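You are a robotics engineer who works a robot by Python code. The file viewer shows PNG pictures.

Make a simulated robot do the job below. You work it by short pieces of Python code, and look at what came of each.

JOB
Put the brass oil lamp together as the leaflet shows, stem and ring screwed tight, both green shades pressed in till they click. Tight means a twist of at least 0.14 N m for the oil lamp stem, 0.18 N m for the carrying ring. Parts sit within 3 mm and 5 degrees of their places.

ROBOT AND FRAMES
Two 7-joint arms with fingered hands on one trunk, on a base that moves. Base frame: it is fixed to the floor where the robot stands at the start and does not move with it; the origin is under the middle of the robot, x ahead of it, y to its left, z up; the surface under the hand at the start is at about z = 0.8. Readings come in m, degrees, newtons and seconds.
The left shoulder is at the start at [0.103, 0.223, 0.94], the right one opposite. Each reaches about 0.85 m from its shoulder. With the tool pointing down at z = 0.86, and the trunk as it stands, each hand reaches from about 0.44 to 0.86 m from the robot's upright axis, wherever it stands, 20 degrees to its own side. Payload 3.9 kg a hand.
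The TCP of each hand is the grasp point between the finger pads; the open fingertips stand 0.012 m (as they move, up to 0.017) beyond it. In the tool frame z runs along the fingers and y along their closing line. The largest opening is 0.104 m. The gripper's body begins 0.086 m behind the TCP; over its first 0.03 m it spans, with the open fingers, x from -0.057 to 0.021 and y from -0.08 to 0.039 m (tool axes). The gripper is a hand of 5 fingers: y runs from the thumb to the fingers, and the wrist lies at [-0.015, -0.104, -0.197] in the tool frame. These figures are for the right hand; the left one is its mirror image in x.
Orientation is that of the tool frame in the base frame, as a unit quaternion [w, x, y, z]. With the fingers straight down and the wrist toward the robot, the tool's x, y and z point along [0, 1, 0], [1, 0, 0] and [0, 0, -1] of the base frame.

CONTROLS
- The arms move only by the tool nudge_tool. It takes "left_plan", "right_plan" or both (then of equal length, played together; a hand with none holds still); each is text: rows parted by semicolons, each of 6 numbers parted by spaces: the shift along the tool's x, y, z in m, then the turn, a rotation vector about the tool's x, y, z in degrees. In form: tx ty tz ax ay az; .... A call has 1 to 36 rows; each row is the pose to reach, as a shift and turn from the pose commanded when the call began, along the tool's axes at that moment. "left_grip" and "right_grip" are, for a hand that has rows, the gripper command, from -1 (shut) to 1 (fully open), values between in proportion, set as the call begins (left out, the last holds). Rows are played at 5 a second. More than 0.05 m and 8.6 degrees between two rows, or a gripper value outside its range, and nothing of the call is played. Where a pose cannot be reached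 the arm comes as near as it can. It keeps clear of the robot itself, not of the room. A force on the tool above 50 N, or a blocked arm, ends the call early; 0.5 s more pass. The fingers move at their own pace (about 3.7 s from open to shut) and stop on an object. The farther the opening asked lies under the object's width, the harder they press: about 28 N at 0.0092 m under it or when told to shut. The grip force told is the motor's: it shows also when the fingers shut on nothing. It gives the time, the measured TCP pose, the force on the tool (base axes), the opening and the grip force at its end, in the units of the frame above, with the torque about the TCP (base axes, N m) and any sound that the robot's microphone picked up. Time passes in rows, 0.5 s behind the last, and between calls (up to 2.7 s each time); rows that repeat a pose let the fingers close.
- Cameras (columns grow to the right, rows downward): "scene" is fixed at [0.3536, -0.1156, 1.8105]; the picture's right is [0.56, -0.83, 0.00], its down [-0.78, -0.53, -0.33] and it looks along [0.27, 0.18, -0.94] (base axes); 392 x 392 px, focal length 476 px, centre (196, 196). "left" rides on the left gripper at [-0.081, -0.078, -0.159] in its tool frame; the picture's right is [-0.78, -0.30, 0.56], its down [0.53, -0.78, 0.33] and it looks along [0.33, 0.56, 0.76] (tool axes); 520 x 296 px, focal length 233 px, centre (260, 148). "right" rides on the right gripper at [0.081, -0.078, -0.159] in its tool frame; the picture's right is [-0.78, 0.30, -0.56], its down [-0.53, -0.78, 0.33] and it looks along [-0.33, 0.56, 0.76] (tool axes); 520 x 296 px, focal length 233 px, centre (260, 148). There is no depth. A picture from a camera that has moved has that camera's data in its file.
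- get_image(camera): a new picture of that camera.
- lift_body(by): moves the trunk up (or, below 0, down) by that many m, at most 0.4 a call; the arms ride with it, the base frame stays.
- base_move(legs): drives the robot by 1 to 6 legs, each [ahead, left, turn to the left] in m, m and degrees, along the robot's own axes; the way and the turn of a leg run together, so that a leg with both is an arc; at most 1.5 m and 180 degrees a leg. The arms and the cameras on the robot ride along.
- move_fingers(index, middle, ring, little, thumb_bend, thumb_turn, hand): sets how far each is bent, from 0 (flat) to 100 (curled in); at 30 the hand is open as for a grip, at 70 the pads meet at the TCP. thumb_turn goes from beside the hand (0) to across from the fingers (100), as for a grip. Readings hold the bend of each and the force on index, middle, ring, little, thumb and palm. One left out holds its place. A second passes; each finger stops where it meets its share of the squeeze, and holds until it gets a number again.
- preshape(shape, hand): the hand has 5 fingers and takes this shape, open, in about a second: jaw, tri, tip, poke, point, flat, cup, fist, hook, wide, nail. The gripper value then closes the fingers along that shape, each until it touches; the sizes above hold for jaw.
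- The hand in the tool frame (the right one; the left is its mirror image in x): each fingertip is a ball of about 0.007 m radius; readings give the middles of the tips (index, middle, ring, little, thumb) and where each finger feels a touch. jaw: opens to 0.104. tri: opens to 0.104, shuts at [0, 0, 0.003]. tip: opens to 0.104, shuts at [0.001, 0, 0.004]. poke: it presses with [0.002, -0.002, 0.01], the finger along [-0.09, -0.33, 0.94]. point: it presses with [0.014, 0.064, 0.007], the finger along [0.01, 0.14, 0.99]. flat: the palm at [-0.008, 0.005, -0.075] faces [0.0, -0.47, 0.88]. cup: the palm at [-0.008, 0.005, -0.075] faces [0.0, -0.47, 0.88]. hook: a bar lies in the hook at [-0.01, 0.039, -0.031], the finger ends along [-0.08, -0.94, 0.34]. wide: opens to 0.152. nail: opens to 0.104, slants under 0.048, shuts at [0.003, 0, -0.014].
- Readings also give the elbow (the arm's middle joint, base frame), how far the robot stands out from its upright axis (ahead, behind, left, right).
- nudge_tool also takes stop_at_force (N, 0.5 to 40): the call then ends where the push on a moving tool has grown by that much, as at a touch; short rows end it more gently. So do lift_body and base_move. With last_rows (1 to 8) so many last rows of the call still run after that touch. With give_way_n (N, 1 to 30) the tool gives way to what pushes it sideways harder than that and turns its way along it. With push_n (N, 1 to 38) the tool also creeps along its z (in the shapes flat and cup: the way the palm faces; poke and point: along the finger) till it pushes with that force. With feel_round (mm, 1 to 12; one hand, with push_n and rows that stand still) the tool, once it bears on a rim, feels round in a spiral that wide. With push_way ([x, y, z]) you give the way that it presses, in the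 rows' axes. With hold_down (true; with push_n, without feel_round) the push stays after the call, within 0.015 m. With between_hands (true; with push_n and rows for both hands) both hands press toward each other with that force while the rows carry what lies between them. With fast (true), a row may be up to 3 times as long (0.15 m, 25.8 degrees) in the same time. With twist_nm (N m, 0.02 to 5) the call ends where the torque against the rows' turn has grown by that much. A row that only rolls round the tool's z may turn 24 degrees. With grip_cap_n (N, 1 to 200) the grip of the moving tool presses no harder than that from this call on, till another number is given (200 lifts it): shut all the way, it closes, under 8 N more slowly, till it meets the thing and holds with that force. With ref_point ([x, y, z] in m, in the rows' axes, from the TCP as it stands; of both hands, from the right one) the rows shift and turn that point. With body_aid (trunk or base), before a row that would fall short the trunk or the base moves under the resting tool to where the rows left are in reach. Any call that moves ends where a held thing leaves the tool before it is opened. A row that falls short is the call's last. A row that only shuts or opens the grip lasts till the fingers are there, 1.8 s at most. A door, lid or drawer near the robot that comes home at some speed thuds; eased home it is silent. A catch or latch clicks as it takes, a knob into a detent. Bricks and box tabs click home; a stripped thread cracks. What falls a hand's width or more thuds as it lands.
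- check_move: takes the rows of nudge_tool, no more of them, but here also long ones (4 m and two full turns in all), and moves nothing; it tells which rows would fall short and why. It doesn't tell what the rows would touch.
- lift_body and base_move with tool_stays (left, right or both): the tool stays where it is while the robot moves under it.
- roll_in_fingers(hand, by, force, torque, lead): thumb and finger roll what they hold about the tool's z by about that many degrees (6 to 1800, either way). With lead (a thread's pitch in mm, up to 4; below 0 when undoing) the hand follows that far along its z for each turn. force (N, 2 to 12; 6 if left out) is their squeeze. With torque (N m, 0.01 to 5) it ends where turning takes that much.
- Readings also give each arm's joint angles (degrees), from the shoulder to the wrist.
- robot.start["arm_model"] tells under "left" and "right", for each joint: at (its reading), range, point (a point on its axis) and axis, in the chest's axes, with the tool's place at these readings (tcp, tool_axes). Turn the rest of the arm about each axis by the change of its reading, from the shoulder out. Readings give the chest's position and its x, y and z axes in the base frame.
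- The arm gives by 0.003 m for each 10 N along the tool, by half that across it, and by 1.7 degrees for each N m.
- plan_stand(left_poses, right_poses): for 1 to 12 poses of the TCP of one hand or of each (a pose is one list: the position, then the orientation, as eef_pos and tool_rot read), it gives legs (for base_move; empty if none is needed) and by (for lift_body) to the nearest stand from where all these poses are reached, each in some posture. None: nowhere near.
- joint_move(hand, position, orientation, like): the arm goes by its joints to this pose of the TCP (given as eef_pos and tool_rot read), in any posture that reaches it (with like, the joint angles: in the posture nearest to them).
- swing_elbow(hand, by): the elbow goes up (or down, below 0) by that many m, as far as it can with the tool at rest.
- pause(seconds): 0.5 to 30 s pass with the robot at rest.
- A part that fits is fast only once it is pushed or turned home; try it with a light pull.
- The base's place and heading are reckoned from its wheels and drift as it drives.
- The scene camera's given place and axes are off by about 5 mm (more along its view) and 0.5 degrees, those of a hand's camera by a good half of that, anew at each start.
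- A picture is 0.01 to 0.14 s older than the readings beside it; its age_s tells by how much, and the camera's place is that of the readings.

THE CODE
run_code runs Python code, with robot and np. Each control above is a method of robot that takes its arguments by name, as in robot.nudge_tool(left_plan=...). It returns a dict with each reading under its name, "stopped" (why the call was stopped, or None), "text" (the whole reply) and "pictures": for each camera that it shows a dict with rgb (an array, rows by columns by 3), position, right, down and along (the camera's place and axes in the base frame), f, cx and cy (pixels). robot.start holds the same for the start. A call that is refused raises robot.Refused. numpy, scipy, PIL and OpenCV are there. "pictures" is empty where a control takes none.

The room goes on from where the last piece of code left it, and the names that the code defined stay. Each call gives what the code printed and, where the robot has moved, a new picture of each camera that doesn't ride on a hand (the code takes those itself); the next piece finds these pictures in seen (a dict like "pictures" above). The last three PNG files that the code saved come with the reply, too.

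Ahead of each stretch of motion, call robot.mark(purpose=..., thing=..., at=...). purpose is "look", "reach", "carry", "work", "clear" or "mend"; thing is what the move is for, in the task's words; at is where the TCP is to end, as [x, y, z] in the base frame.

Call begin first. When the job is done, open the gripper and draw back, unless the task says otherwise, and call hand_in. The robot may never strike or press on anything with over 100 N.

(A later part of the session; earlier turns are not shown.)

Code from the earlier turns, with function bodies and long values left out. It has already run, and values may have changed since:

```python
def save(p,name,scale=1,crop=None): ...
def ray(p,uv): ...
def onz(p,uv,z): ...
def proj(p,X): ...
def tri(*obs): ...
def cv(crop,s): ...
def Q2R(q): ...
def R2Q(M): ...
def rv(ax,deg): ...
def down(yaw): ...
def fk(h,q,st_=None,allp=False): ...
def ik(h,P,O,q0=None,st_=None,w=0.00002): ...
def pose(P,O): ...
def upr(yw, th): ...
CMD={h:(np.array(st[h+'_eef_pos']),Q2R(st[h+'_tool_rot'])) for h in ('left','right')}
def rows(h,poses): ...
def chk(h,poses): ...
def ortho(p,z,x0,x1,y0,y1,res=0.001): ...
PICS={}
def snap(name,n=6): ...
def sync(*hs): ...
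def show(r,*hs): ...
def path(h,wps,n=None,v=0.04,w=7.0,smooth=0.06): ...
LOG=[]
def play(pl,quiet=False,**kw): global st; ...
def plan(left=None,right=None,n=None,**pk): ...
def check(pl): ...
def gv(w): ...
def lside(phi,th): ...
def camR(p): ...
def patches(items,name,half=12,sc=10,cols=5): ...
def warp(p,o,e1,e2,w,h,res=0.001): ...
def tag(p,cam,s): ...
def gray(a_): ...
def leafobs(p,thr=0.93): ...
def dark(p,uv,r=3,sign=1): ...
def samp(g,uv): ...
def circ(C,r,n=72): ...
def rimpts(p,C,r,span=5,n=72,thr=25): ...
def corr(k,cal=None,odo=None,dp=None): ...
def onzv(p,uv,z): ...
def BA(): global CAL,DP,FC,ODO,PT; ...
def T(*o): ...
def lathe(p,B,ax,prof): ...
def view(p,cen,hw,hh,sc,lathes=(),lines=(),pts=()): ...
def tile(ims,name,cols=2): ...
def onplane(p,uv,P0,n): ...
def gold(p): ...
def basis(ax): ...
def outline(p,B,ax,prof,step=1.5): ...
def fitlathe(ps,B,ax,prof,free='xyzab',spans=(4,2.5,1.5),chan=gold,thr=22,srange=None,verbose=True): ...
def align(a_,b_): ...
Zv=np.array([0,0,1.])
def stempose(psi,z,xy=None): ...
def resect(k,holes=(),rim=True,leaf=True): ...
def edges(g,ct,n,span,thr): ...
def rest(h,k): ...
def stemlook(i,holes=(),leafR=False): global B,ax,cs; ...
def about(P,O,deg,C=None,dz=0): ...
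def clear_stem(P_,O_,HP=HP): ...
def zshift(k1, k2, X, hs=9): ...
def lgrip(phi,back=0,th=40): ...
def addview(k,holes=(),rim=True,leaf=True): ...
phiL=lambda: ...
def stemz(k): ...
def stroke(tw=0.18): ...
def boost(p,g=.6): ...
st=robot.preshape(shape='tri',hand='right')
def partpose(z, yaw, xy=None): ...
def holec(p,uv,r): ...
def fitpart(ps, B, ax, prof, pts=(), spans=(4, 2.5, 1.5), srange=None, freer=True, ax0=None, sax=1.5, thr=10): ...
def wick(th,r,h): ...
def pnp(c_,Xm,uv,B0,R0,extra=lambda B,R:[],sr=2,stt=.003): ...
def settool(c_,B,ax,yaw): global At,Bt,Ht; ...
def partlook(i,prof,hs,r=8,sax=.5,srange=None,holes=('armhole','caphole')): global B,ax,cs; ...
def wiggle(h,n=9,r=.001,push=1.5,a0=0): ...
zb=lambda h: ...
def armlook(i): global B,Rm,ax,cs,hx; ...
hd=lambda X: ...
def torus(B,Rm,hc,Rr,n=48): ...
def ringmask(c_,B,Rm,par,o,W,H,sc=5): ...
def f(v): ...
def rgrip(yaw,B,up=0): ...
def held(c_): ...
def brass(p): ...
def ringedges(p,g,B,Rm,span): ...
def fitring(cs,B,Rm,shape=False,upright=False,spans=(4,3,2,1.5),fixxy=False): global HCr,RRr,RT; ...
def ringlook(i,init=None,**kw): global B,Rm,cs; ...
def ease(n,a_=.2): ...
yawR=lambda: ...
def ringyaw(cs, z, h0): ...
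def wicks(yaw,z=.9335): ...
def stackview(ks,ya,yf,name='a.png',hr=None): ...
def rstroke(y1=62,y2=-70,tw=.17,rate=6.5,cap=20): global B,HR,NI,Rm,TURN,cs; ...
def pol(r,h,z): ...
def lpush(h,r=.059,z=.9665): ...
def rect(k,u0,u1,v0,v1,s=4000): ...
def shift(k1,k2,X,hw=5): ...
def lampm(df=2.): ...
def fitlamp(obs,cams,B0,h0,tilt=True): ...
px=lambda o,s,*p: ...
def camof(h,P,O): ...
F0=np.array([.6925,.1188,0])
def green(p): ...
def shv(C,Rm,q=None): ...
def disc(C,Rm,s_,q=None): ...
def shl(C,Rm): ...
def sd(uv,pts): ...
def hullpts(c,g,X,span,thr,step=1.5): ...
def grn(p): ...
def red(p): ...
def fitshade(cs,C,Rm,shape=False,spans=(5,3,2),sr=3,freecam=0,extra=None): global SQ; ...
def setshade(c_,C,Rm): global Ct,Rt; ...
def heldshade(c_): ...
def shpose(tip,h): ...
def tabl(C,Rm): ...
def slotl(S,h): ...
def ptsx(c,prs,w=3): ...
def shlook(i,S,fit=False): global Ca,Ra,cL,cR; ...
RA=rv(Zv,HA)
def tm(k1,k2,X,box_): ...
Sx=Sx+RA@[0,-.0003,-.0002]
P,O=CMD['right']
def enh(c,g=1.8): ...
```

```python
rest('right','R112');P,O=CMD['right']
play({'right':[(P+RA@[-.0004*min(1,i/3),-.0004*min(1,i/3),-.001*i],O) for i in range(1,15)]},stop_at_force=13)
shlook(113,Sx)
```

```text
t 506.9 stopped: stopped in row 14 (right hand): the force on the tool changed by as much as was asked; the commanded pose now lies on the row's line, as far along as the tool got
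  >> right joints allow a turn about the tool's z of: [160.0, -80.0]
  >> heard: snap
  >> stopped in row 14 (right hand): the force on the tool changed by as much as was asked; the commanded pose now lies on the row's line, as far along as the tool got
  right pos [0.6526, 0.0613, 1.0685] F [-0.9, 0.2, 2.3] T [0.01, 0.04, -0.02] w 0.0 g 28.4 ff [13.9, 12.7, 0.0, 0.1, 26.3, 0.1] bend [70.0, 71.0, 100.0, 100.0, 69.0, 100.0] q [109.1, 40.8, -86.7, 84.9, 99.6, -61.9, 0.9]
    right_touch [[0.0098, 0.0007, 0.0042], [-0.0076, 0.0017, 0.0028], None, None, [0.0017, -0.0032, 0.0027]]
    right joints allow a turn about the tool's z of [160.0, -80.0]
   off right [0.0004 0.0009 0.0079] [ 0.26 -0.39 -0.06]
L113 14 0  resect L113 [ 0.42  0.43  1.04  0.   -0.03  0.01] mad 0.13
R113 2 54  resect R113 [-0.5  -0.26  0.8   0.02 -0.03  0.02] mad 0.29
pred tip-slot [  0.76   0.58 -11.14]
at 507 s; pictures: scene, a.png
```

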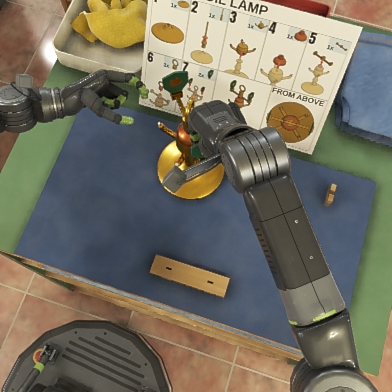

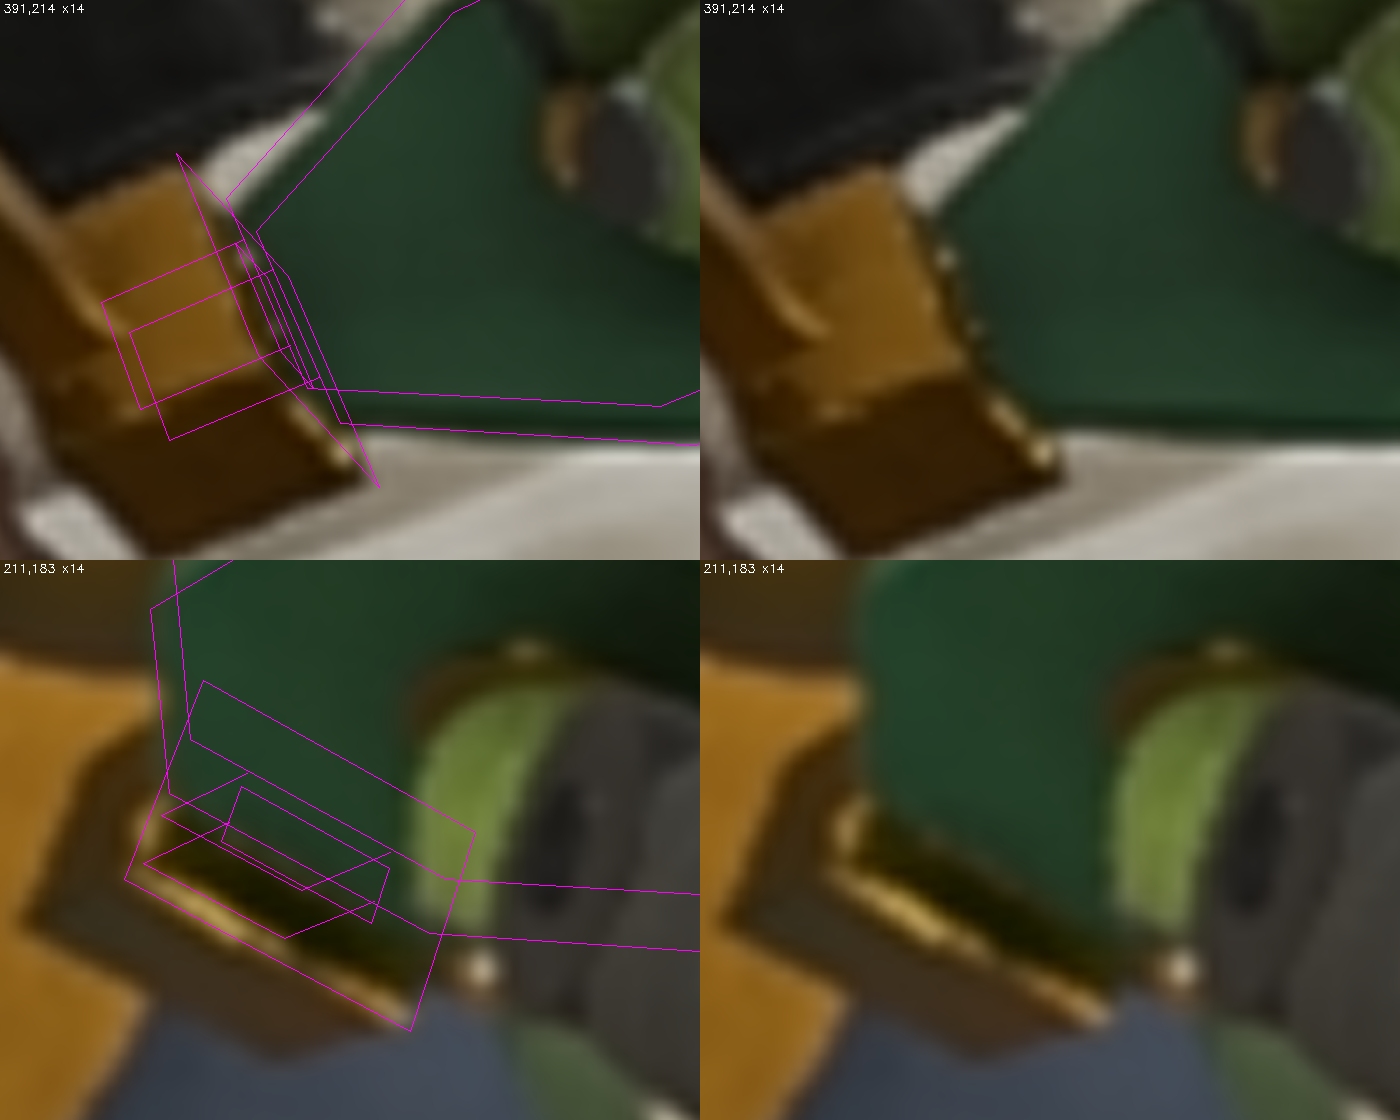

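```python
rest('right','R113');P,O=CMD['right']
play({'right':[(P+[-.0003,0,d],O) for d in (.001,.002,.003,.0038,.0044,.0044,.0044)]})
shlook(114,Sx)
```

```text
t 508.3 stopped: None
  >> right joints allow a turn about the tool's z of: [160.0, -80.0]
  right pos [0.6529, 0.0615, 1.0694] F [0.4, 0.2, -5.1] T [0.04, 0.03, 0.01] w 0.0 g 27.8 ff [13.0, 11.7, 0.0, 0.0, 24.8, 0.0] bend [70.0, 71.0, 100.0, 100.0, 69.0, 100.0] q [109.2, 40.7, -86.6, 85.1, 99.5, -62.1, 1.1]
    right_mean force [0.09, -0.28, -6.04]
    right_touch [[0.009, 0.0008, 0.0041], [-0.0079, 0.0011, 0.0027], None, None, [0.001, -0.0029, 0.0034]]
    right joints allow a turn about the tool's z of [160.0, -80.0]
   off right [ 0.0004  0.0006 -0.0054] [-0.09  0.08  0.03]
L114 14 0  resect L114 [ 0.4   0.43  1.07 -0.   -0.03  0.02] mad 0.14
R114 2 53  resect R114 [ 0.51  0.13  0.86  0.05 -0.08 -0.01] mad 0.22
pred tip-slot [  0.73   0.94 -10.55]
at 508 s; pictures: scene, a.png
```

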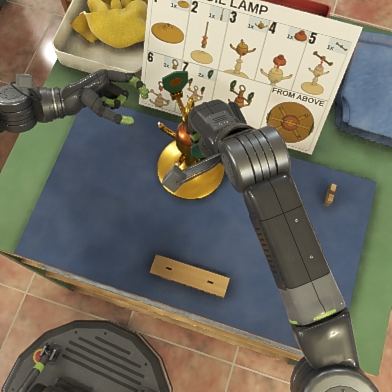

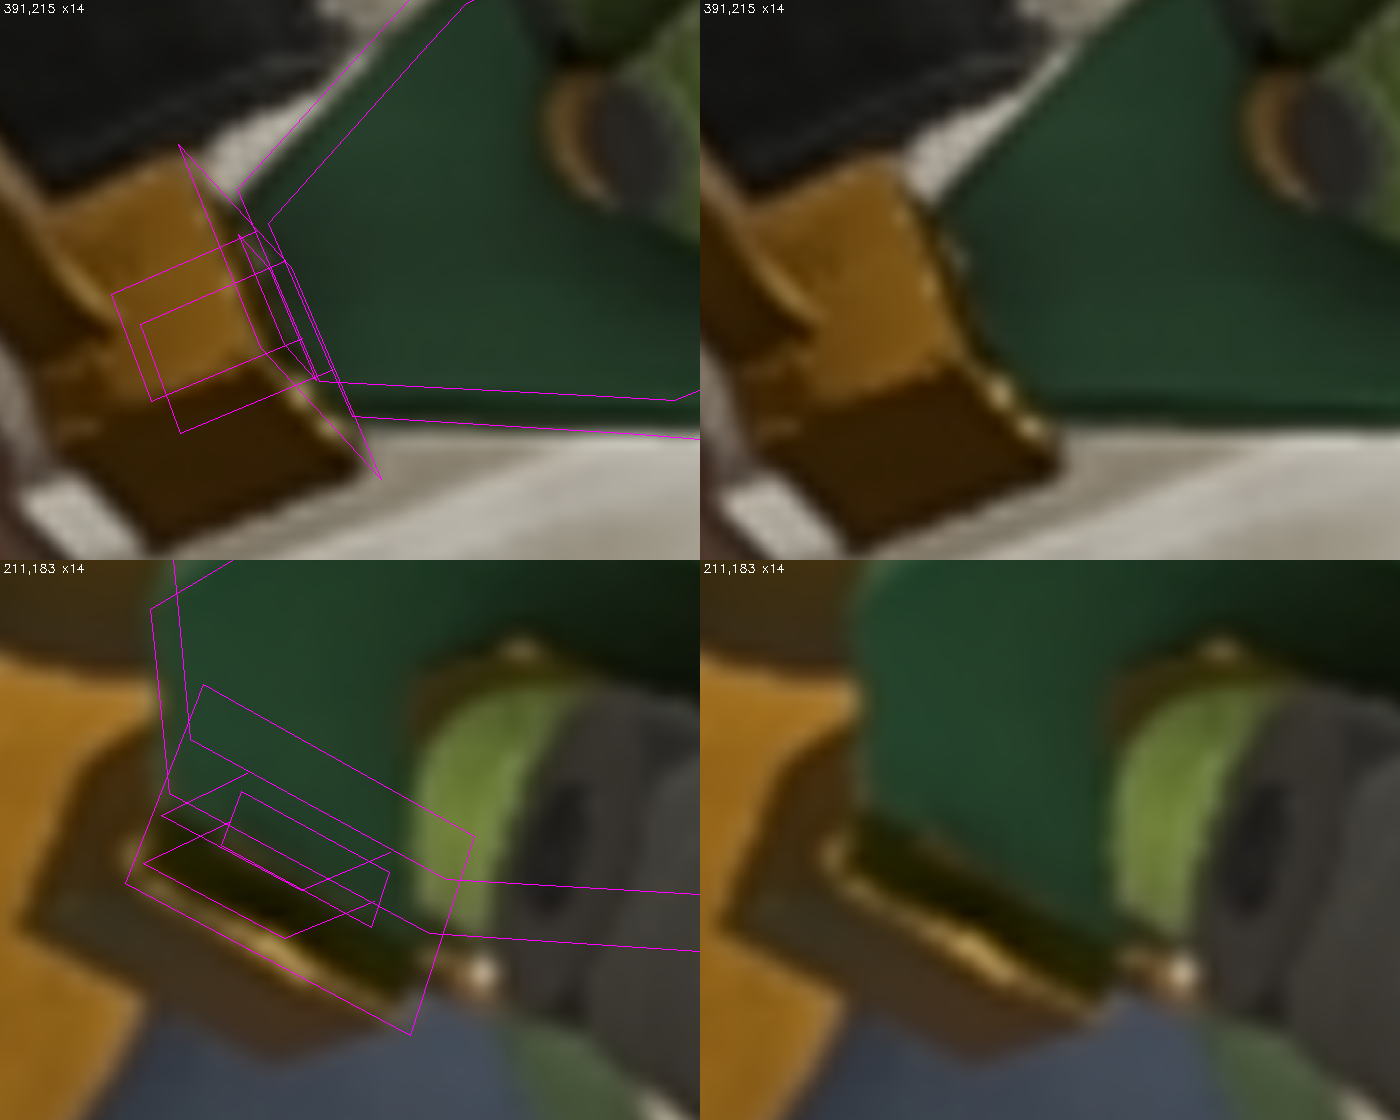

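```python
rest('right','R114');P,O=CMD['right']
robot.mark(purpose='clear',thing='second green shade',at=[.52,-.16,1.12])
play({'right':[(P+[0,0,-d],O) for d in (.002,.0035)]})
P,O=CMD['right']
play({'right':[(P,O)]},right_grip=gv(.022))
snap('L115');save(PICS['L115'],'a.png',3)
```

```text
t 509.5 stopped: None
  >> right joints allow a turn about the tool's z of: [160.0, -80.0]
  right pos [0.6529, 0.0612, 1.0692] F [0.6, 2.1, 2.0] T [-0.01, -0.02, -0.03] w 0.0 g 28.7 ff [14.4, 12.4, 0.0, 0.0, 25.3, 0.0] bend [70.0, 71.0, 100.0, 100.0, 69.0, 100.0] q [109.0, 40.8, -86.5, 85.0, 99.5, -61.9, 0.9]
    right_touch [[0.0095, 0.0019, 0.0047], [-0.0078, 0.001, 0.0028], None, None, [0.0006, -0.0029, 0.0024]]
    right joints allow a turn about the tool's z of [160.0, -80.0]
   off right [0.0005 0.0001 0.0017] [ 0.04 -0.03  0.04]
t 511.9 stopped: None
  >> right joints allow a turn about the tool's z of: [160.0, -80.0]
  right pos [0.6525, 0.0615, 1.0691] F [0.0, 0.9, 0.6] T [0.03, 0.0, -0.01] w 0.0219 g 0.1 ff [0.1, 0.0, 0.0, 0.0, 0.0, 0.1] bend [62.0, 61.0, 95.0, 96.0, 62.0, 100.0] q [109.0, 40.8, -86.5, 85.1, 99.4, -62.0, 1.1]
    right_mean force [0.05, 0.1, 0.72]
    right joints allow a turn about the tool's z of [160.0, -80.0]
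   off right [0.0001 0.0004 0.0016] [ 0.07  0.08 -0.06]
at 512 s; pictures: scene, a.png
```

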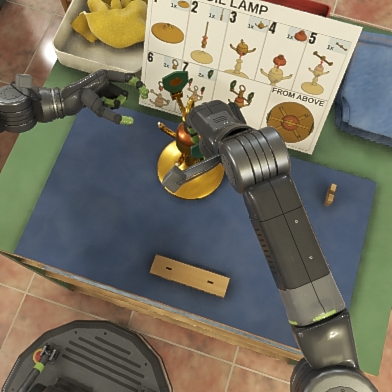

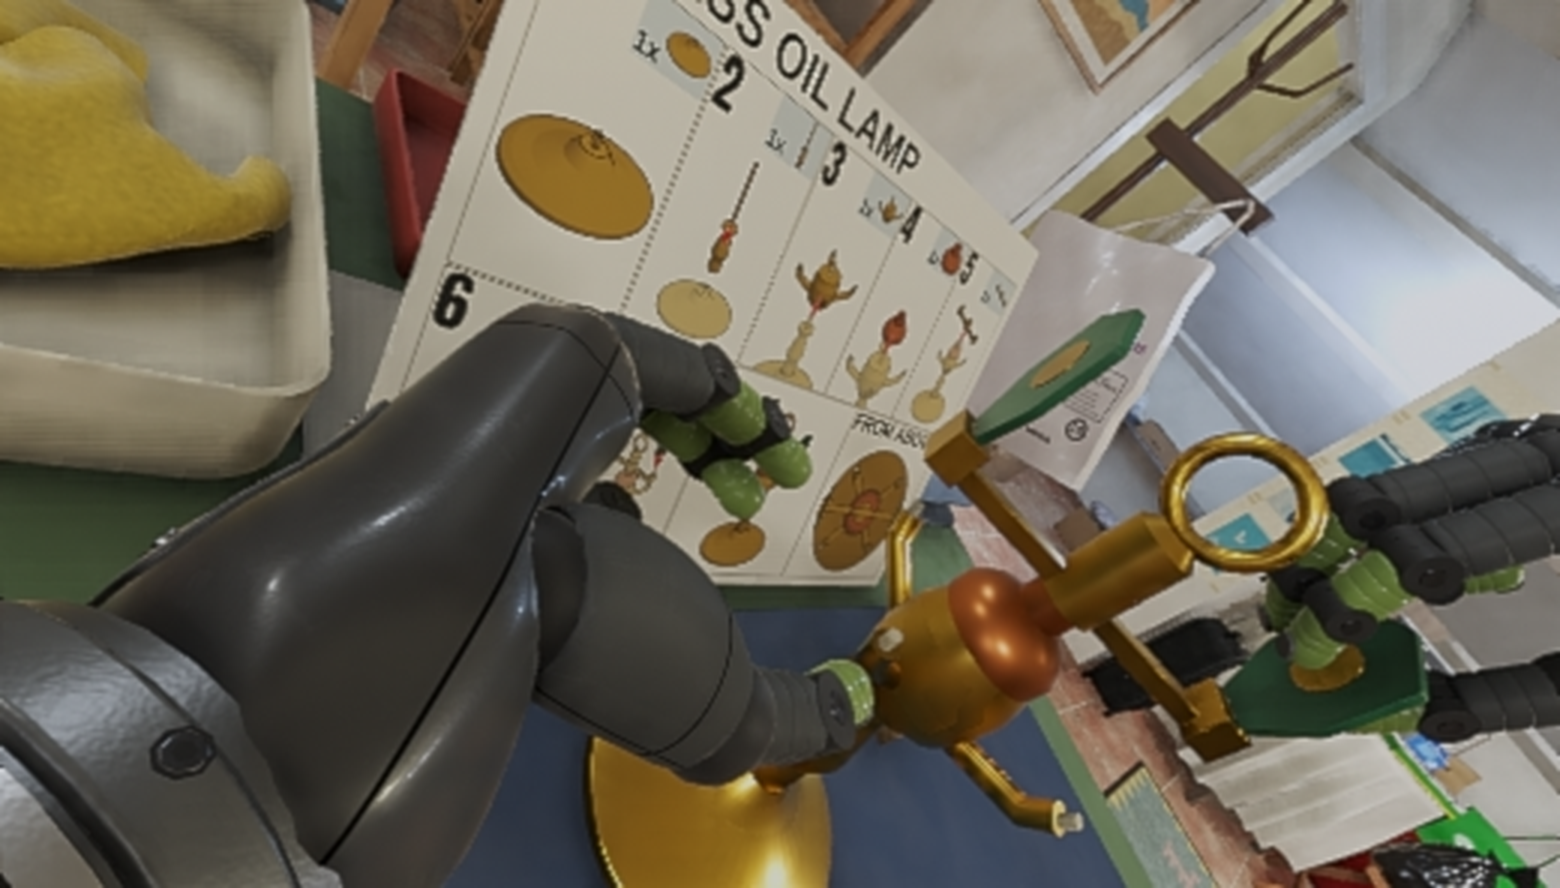

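```python
P,O=CMD['right']
play(plan(right=[(P+[0,0,.055],O),(P+[-.02,-.03,.075],O)],n=6))
snap('L116');snap('R116')
rest('left','L114')
pl=plan(right=[(np.array([.53,-.12,1.12]),down(40))],left=[(np.array([.60,.32,1.02]),lside(-68,12))])
if not st['stopped'] and check(pl):
    play(pl,right_grip=1,left_grip=1)
    snap('L117');snap('R117');snap('S117');save(PICS['L116'],'a.png',3);save(PICS['R117'],'b.png',3);save(PICS['S117'],'c.png',3)
```

```text
t 513.6 stopped: None
  >> right joints allow a turn about the tool's z of: [150.0, -80.0]
  right pos [0.6327, 0.0311, 1.142] F [0.4, -1.7, 0.1] T [0.04, -0.01, -0.01] w 0.0219 g 0.0 ff [0.1, 0.1, 0.0, 0.0, 0.0, 0.0] bend [62.0, 61.0, 95.0, 96.0, 62.0, 100.0] q [116.1, 43.3, -83.6, 84.3, 104.7, -70.5, -0.1]
    right joints allow a turn about the tool's z of [150.0, -80.0]
   off right [ 0.0003 -0.     -0.0005] [ 0.11 -0.18  0.04]
6 rows: every row is in reach
t 515.2 stopped: None
  >> left joints allow a turn about the tool's z of: [360.0, -30.0]
  >> right joints allow a turn about the tool's z of: [170.0, -130.0]
  left pos [0.5995, 0.3172, 1.0184] F [-0.2, -0.8, -0.1] T [0.0, -0.01, 0.01] w 0.0978 g 0.1 ff [0.0, 0.1, 0.0, 0.0, 0.1, 0.1] bend [32.0, 30.0, 95.0, 96.0, 34.0, 97.0] q [84.0, 61.4, -89.6, 106.3, 19.2, -5.5, 146.7]
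    left joints allow a turn about the tool's z of [360.0, -30.0]
  right pos [0.5285, -0.1216, 1.1212] F [0.4, 0.3, 0.4] T [-0.01, -0.01, 0.02] w 0.103 g 0.1 ff [0.0, 0.0, 0.0, 0.1, 0.0, 0.0] bend [32.0, 30.0, 95.0, 96.0, 33.0, 97.0] q [122.9, 71.8, -84.0, 111.2, 102.4, -80.7, 13.7]
    right joints allow a turn about the tool's z of [170.0, -130.0]
   off left [-0.0005 -0.0028 -0.0016] [0.06 0.18 0.09]
   off right [-0.0015 -0.0016  0.0012] [-0.05 -0.1  -0.05]
at 517 s; pictures: scene, a.png, b.png, c.png
```

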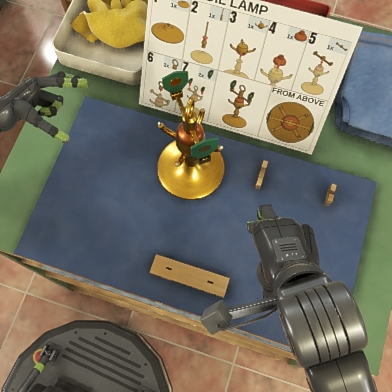

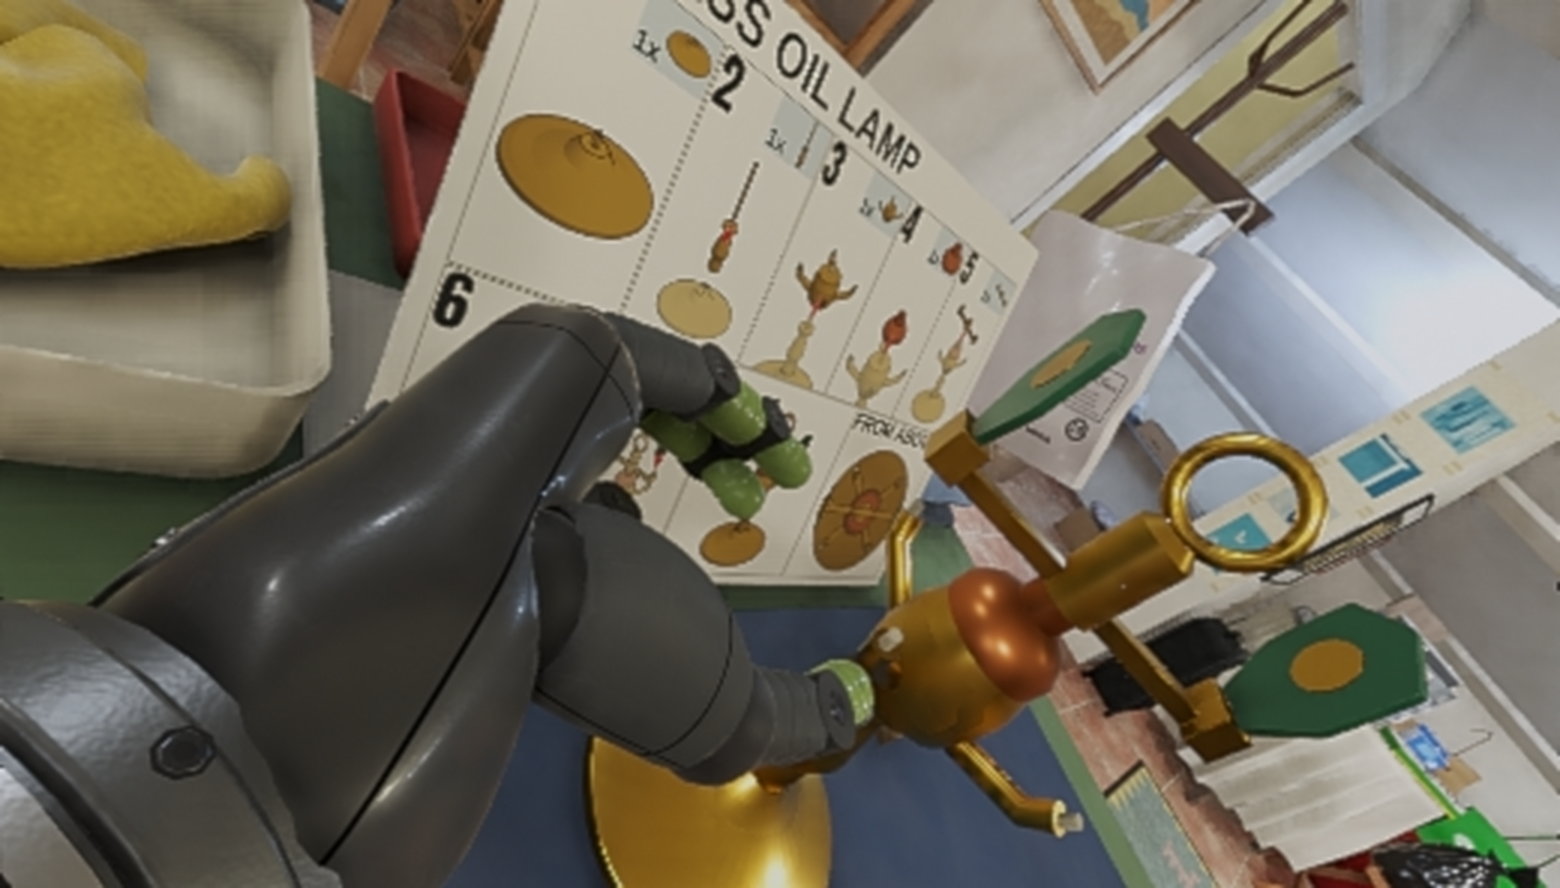

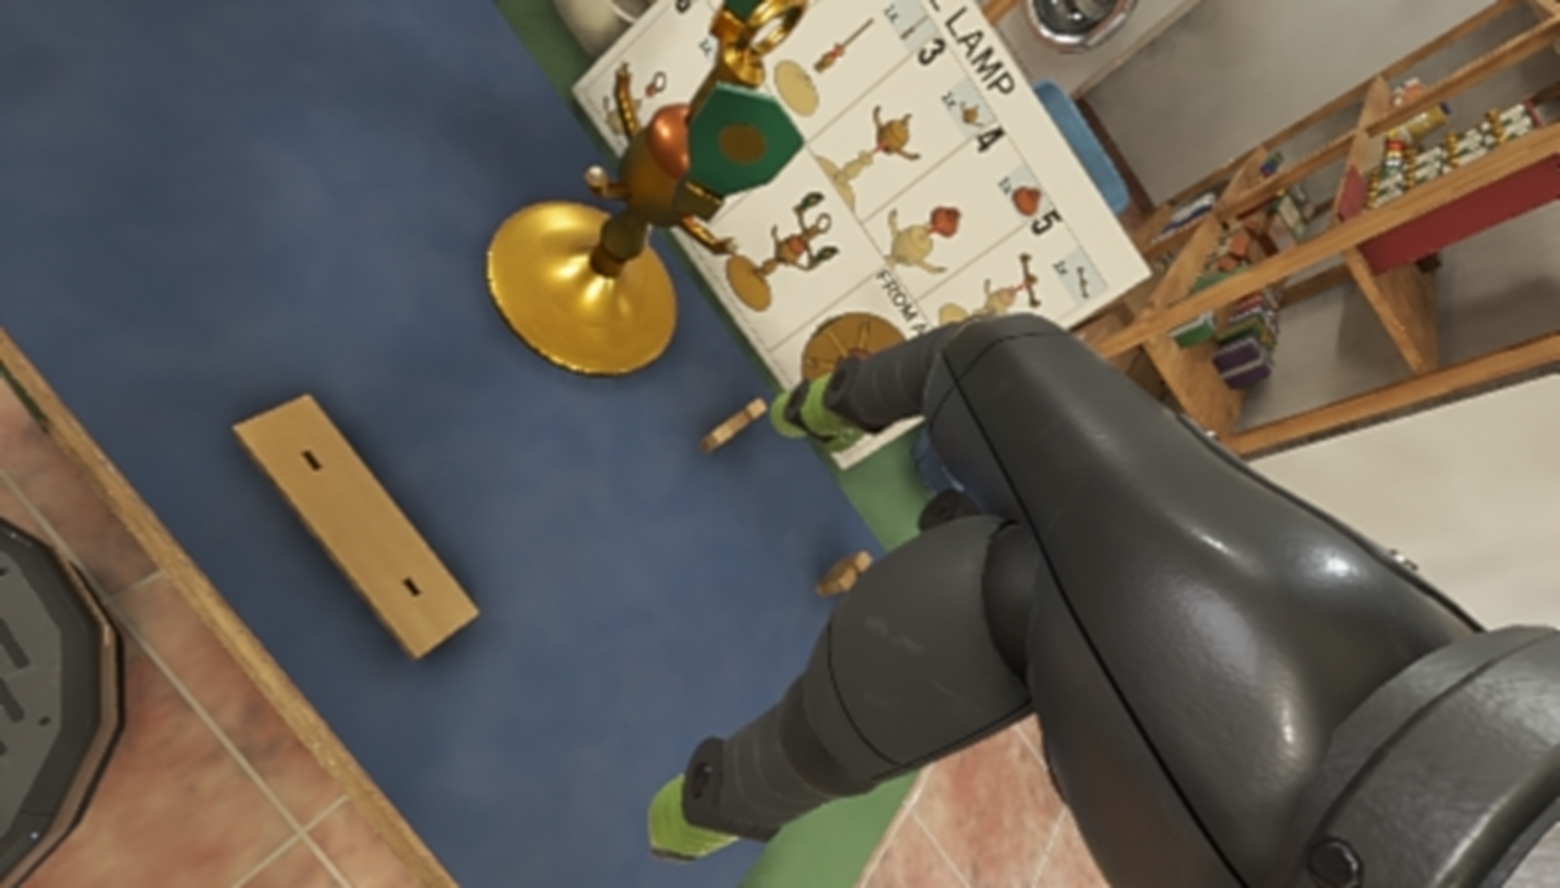

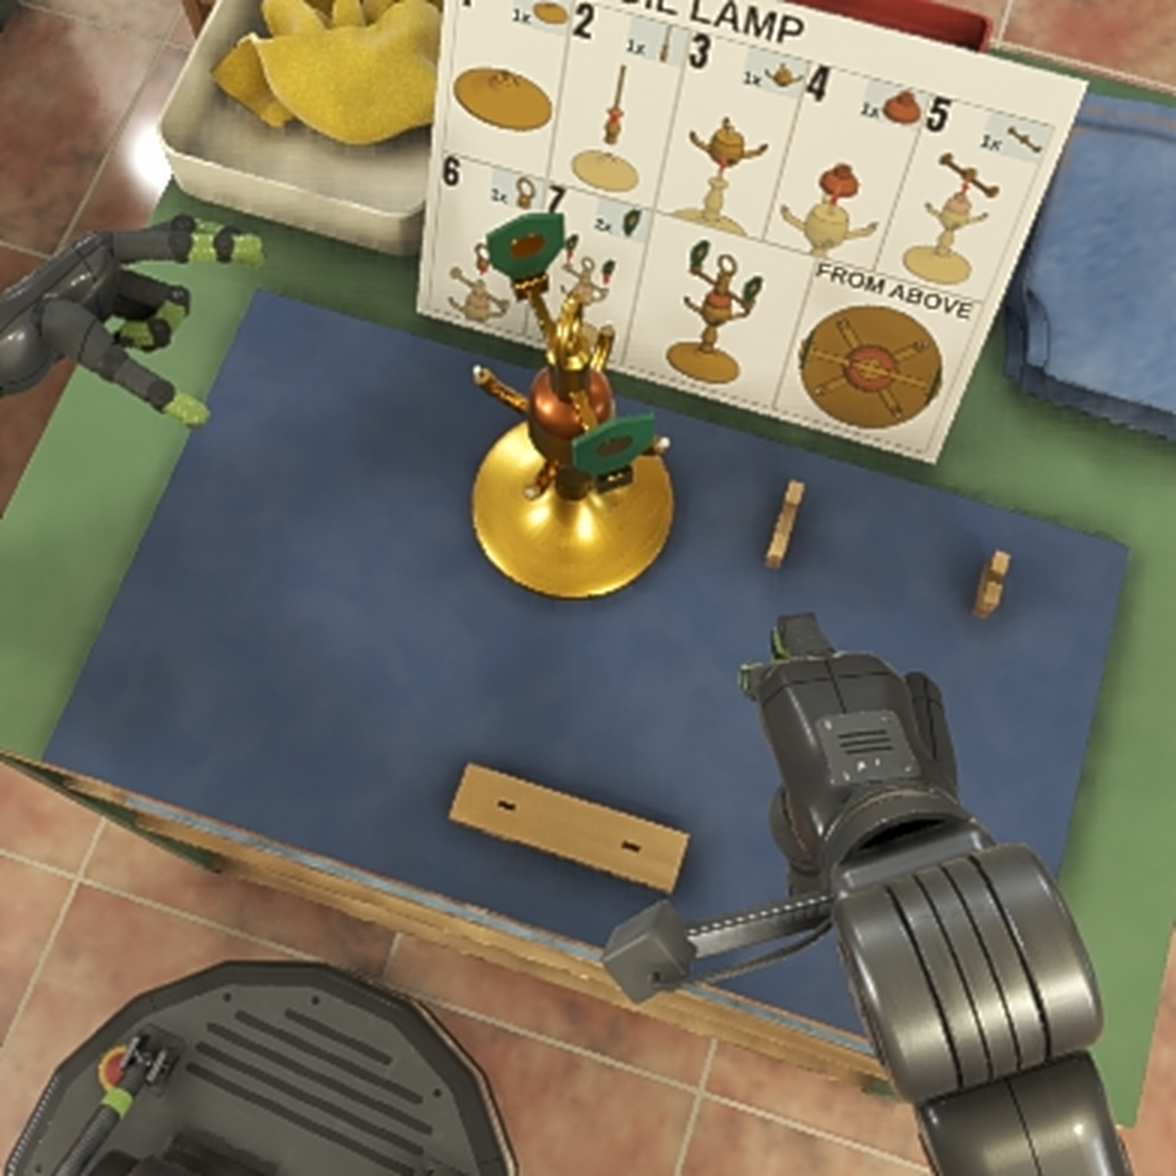

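```python
c6=resect('L116',[],rim=False);r6=resect('R116',[]);cL=resect('L117',[]);cR=resect('R117',[]);cS=corr('S117')
Cf,Rf=fitshade([c6,cL,cS],np.array([.7322,.1757,1.0665]),RA,sr=3,spans=(3,2,1.6),freecam=1)
Cn,Rn=fitshade([c6,cL,cS,cR,r6],Sx+[0,0,.0335],RA,sr=3,spans=(3,2,1.6),freecam=1)
d=Cf-Cn;print('arm heading %.1f span %.4f mid'%(np.degrees(np.arctan2(d[1],d[0])),np.linalg.norm(d)),(Cf+Cn)/2,F0)
Bq,Rq=fitring([c6,cL,cS,r6],F0+[0,0,1.038],rv(Zv,16))
Bq,Rq=fitring([corr('L89'),corr('S89')],F0+[0,0,1.038],rv(Zv,16))
Bq,Rq=fitring([c6,cS],F0+[0,0,1.038],rv(Zv,16))
shift('S89','S117',list(wicks(55.5))[:2]+[wicks(55.5)[3]-[0,0,.006]])
print([l for t in LOG for l in t.split('\n') if l.startswith('heard')])
tile([view(corr(k),[196,196],196,196,2) for k in ('S0','S117')],'a.png');save(PICS['L117'],'b.png',3)
```

```text
L116 14 0  resect L116 [ 0.38  0.31  1.18  0.   -0.03  0.01] mad 0.16
R116 2 55  resect R116 [-0.93  0.   -0.11  0.02  0.03  0.01] mad 0.34
L117 19 38  resect L117 [-1.55  0.05  0.15  0.04  0.03 -0.09] mad 0.23
R117 14 67  resect R117 [-0.36  0.02  1.11 -0.02 -0.04  0.17] mad 0.34
shade [0.7322 0.1761 1.0667] up [-0.0034 -0.0071  1.    ] heading 51.6 [(94, 0), (45, 0), (49, 32)] mad 0.15  [-0. -0.  0.  0. -0. -0.]
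shade [0.6522 0.0607 1.067 ] up [ 0.0004 -0.0009  1.    ] heading 54.1 [(110, 32), (74, 32), (46, 32), (75, 32), (77, 32)] mad 0.20  [-0.1 -0.   0.2  0.  -0.4  0.2  0.  -0.4 -0.   0. ]
arm heading 55.3 span 0.1404 mid [0.6922 0.1184 1.0669] [0.6925 0.1188 0.    ]
ring [0.693  0.1176 1.0379] [-0.008   0.0218  0.9997] heading 18.6 [138, 133, 30, 58] mad 0.24 shape [0.0425 0.019  0.004 ] [-0.68 -0.04]
ring [0.6909 0.1222 1.0382] [ 0.0172 -0.0263  0.9995] heading 9.8 [136, 45] mad 0.28 shape [0.0425 0.019  0.004 ] [-0.66 -0.36]
ring [0.6912 0.1215 1.0379] [ 0.0084 -0.0093  0.9999] heading 10.7 [138, 42] mad 0.24 shape [0.0425 0.019  0.004 ] [-0.72 -0.34]
S117 hd 100.5 px [-0.16  0.23] d mm [-0.6 -0.   0. ] dh 0.50
S117 hd -169.5 px [0.16 0.28] d mm [-0.3 -0.6  0. ] dh 0.45
S117 hd 10.5 px [-0.29 -0.21] d mm [0.1 0.7 0. ] dh 0.63
['heard: snap', 'heard: snap', 'heard: pop', 'heard: snap']
at 517 s; pictures: a.png, b.png
```

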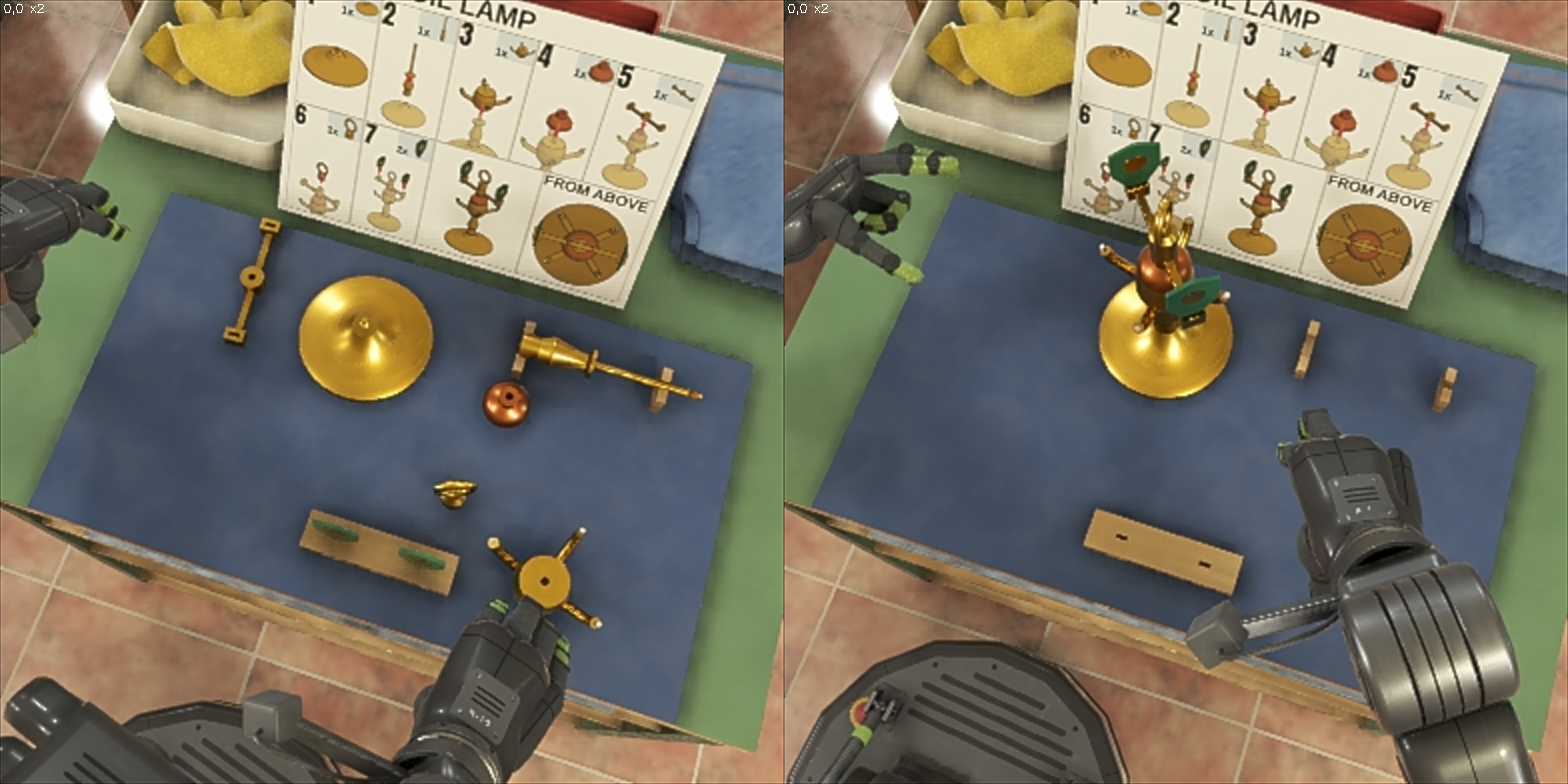

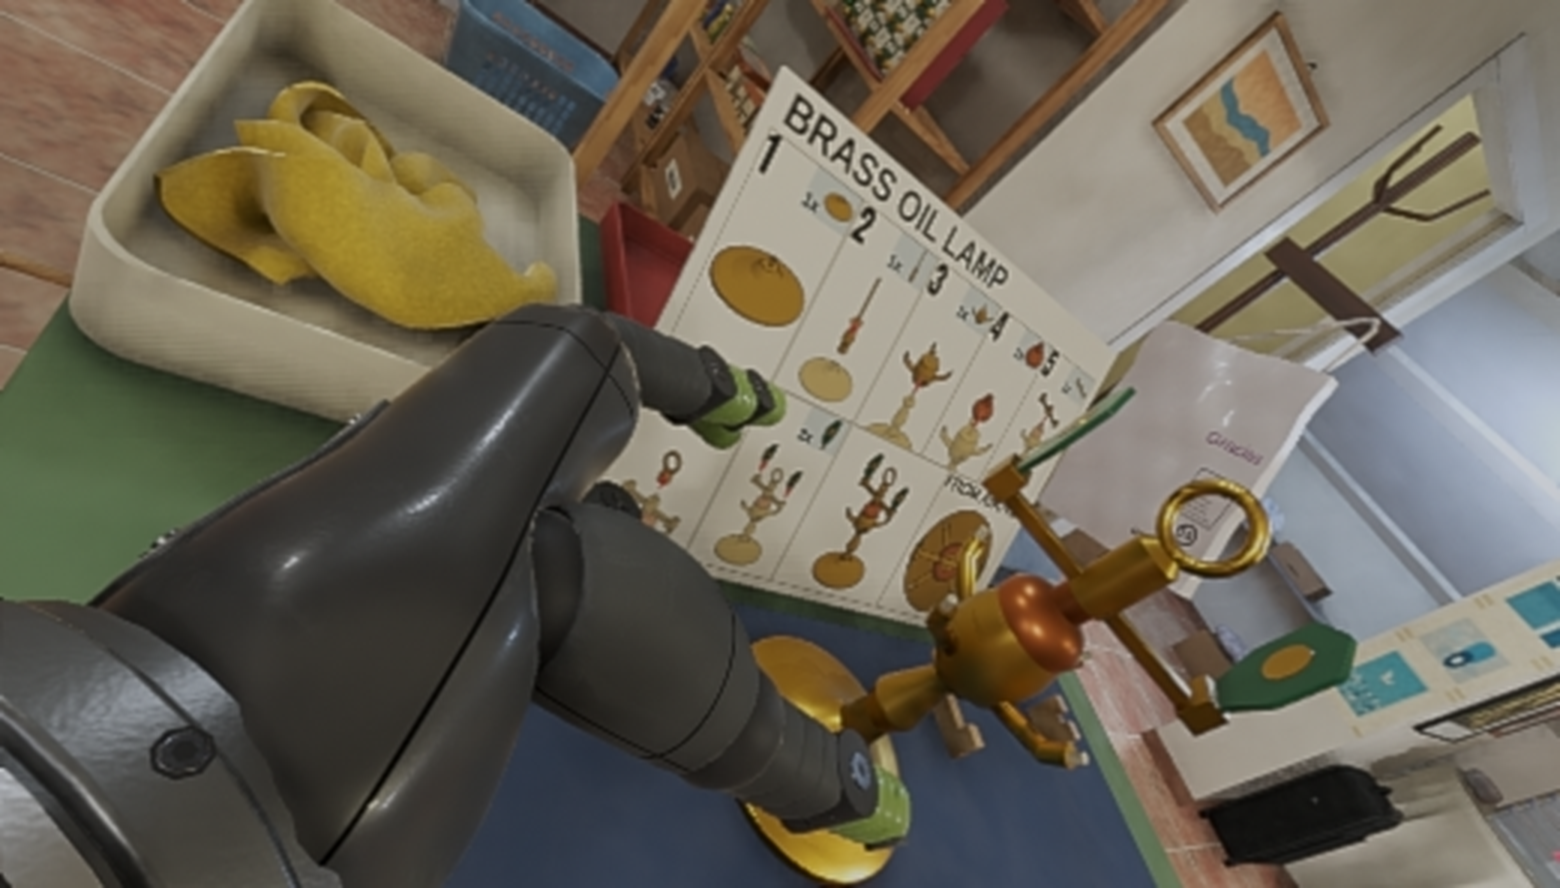

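```python
for cs_ in ([c6],[cL],[cS],[r6],[c6,cL,cS,r6]):
    Cx,Rx=fitshade(cs_,Cf,Rf,sr=5,spans=(2,1.6),freecam=len(cs_)>1,extra=lambda C,R:np.r_[(C-Cf)*500,R[:2,2]*100])
ims=[]
for h in (51.6,55.3):
    Rh=rv(Zv,h-51.6)@Rf
    ims+=[view(c,Cf-[0,0,.008],w,w*.8,220/w,lines=shl(Cf,Rh)[:2]) for c,w in ((c6,40),(cL,30),(cS,20),(r6,40))]
tile(ims,'a.png',4)
save(PICS['R116'],'b.png',3)
```

```text
shade [0.7324 0.1758 1.0667] up [-0.0022 -0.0073  1.    ] heading 51.6 [(94, 0)] mad 0.10  
shade [0.732  0.1758 1.0667] up [-0.0014 -0.0019  1.    ] heading 51.0 [(46, 0)] mad 0.09  
shade [0.7322 0.1763 1.0665] up [-0.0002 -0.0004  1.    ] heading 53.5 [(49, 32)] mad 0.19  
shade [0.7394 0.1808 1.0612] up [0.0015 0.0014 1.    ] heading 51.9 [(65, 32)] mad 0.15  
shade [0.7323 0.1761 1.0667] up [-0.0015 -0.0081  1.    ] heading 51.7 [(95, 0), (44, 0), (49, 32), (68, 32)] mad 0.18  [ 0.   0.   0.   0.  -0.  -0.   0.8 -0. ]
at 517 s; pictures: a.png, b.png
```

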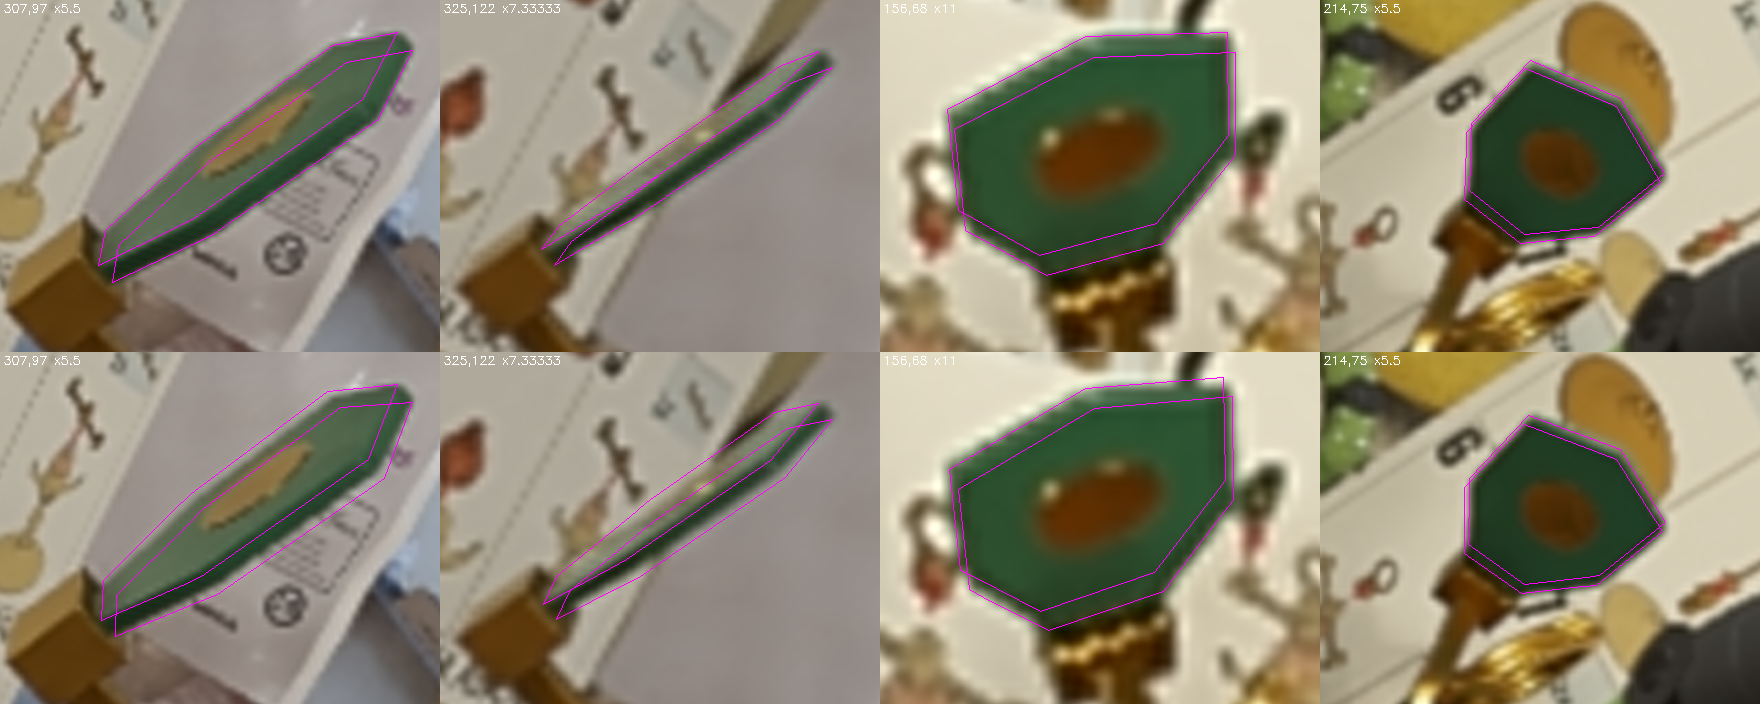

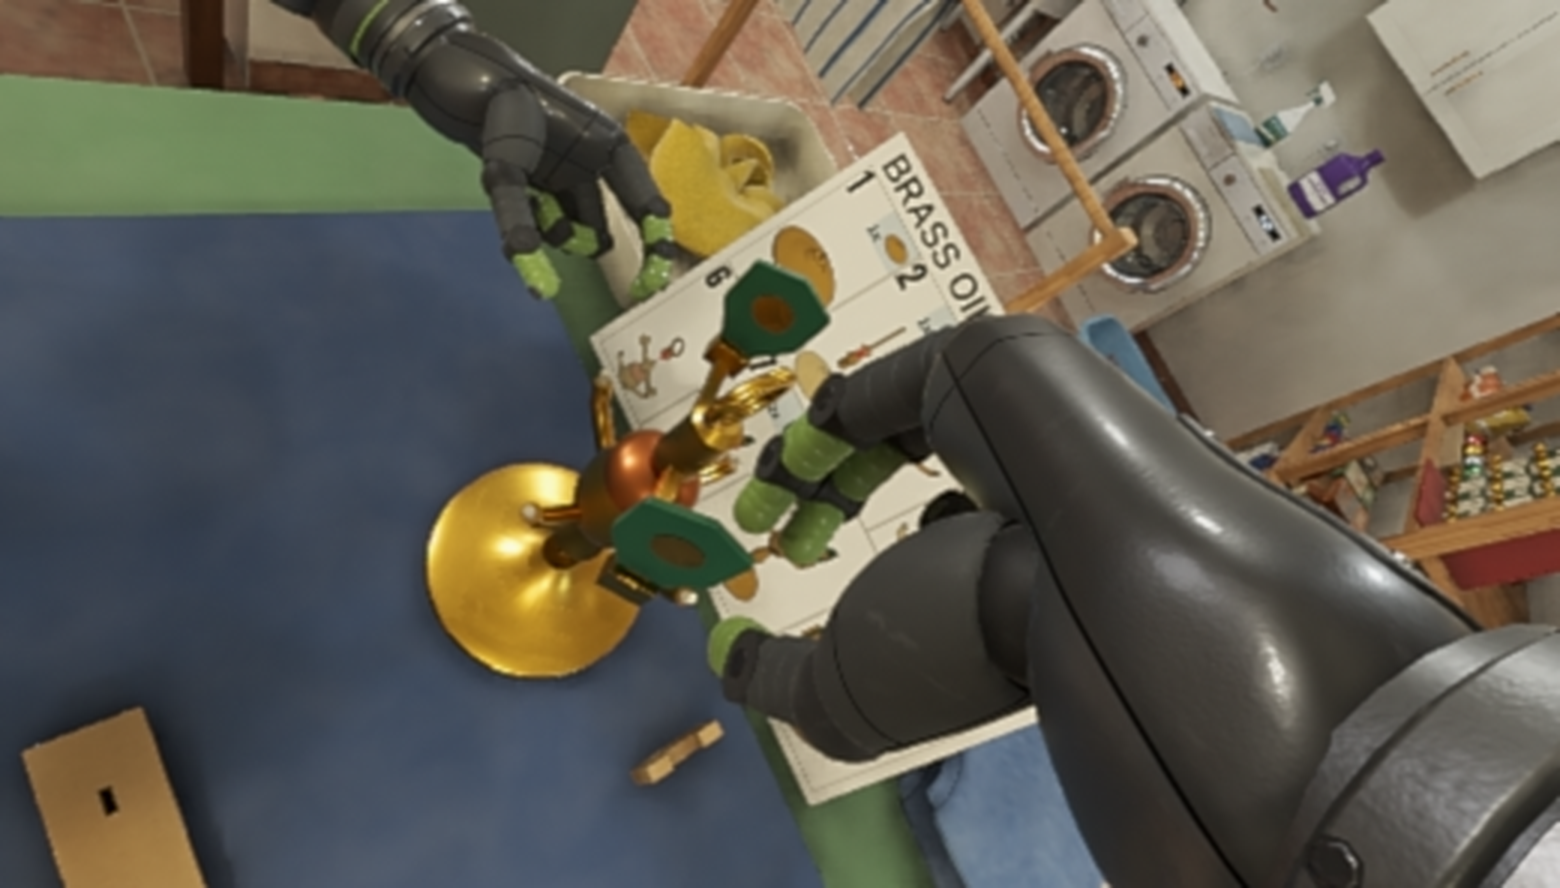

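```python
_grn=grn
for gam in (1,2.2):
    grn=lambda p:-255*(np.clip(p['rgb'][...,[0,2]].mean(-1),0,255)/255)**gam
    for cs_ in ([c6],[corr('L100')],[cL]):
        Cx,Rx=fitshade(cs_,Cf,rv(Zv,2)@Rf,sr=5,spans=(1.6,1.4),extra=lambda C,R:np.r_[(C-Cf)*500,R[:2,2]*100])
grn=_grn
tile([view(c,Cf,w,w*.8,350/w,lines=l) for c,w in ((c6,35),(cL,25)) for l in ([],shl(Cf,rv(Zv,2)@Rf)[:2])],'a.png')
```

```text
shade [0.7321 0.1763 1.0668] up [-0.0019 -0.001   1.    ] heading 51.8 [(92, 0)] mad 0.07  
shade [0.7318 0.1761 1.067 ] up [-0.0008 -0.0003  1.    ] heading 51.6 [(91, 0)] mad 0.08  
shade [0.7323 0.1761 1.0672] up [-0.0004 -0.0003  1.    ] heading 51.7 [(45, 0)] mad 0.08  
shade [0.7321 0.1761 1.0669] up [-0.0013 -0.0008  1.    ] heading 52.1 [(90, 0)] mad 0.07  
shade [0.7319 0.176  1.0671] up [-0.0001  0.0002  1.    ] heading 52.0 [(91, 0)] mad 0.08  
shade [0.7322 0.176  1.0671] up [-0.0002 -0.0002  1.    ] heading 52.1 [(46, 0)] mad 0.06
at 517 s; pictures: a.png
```

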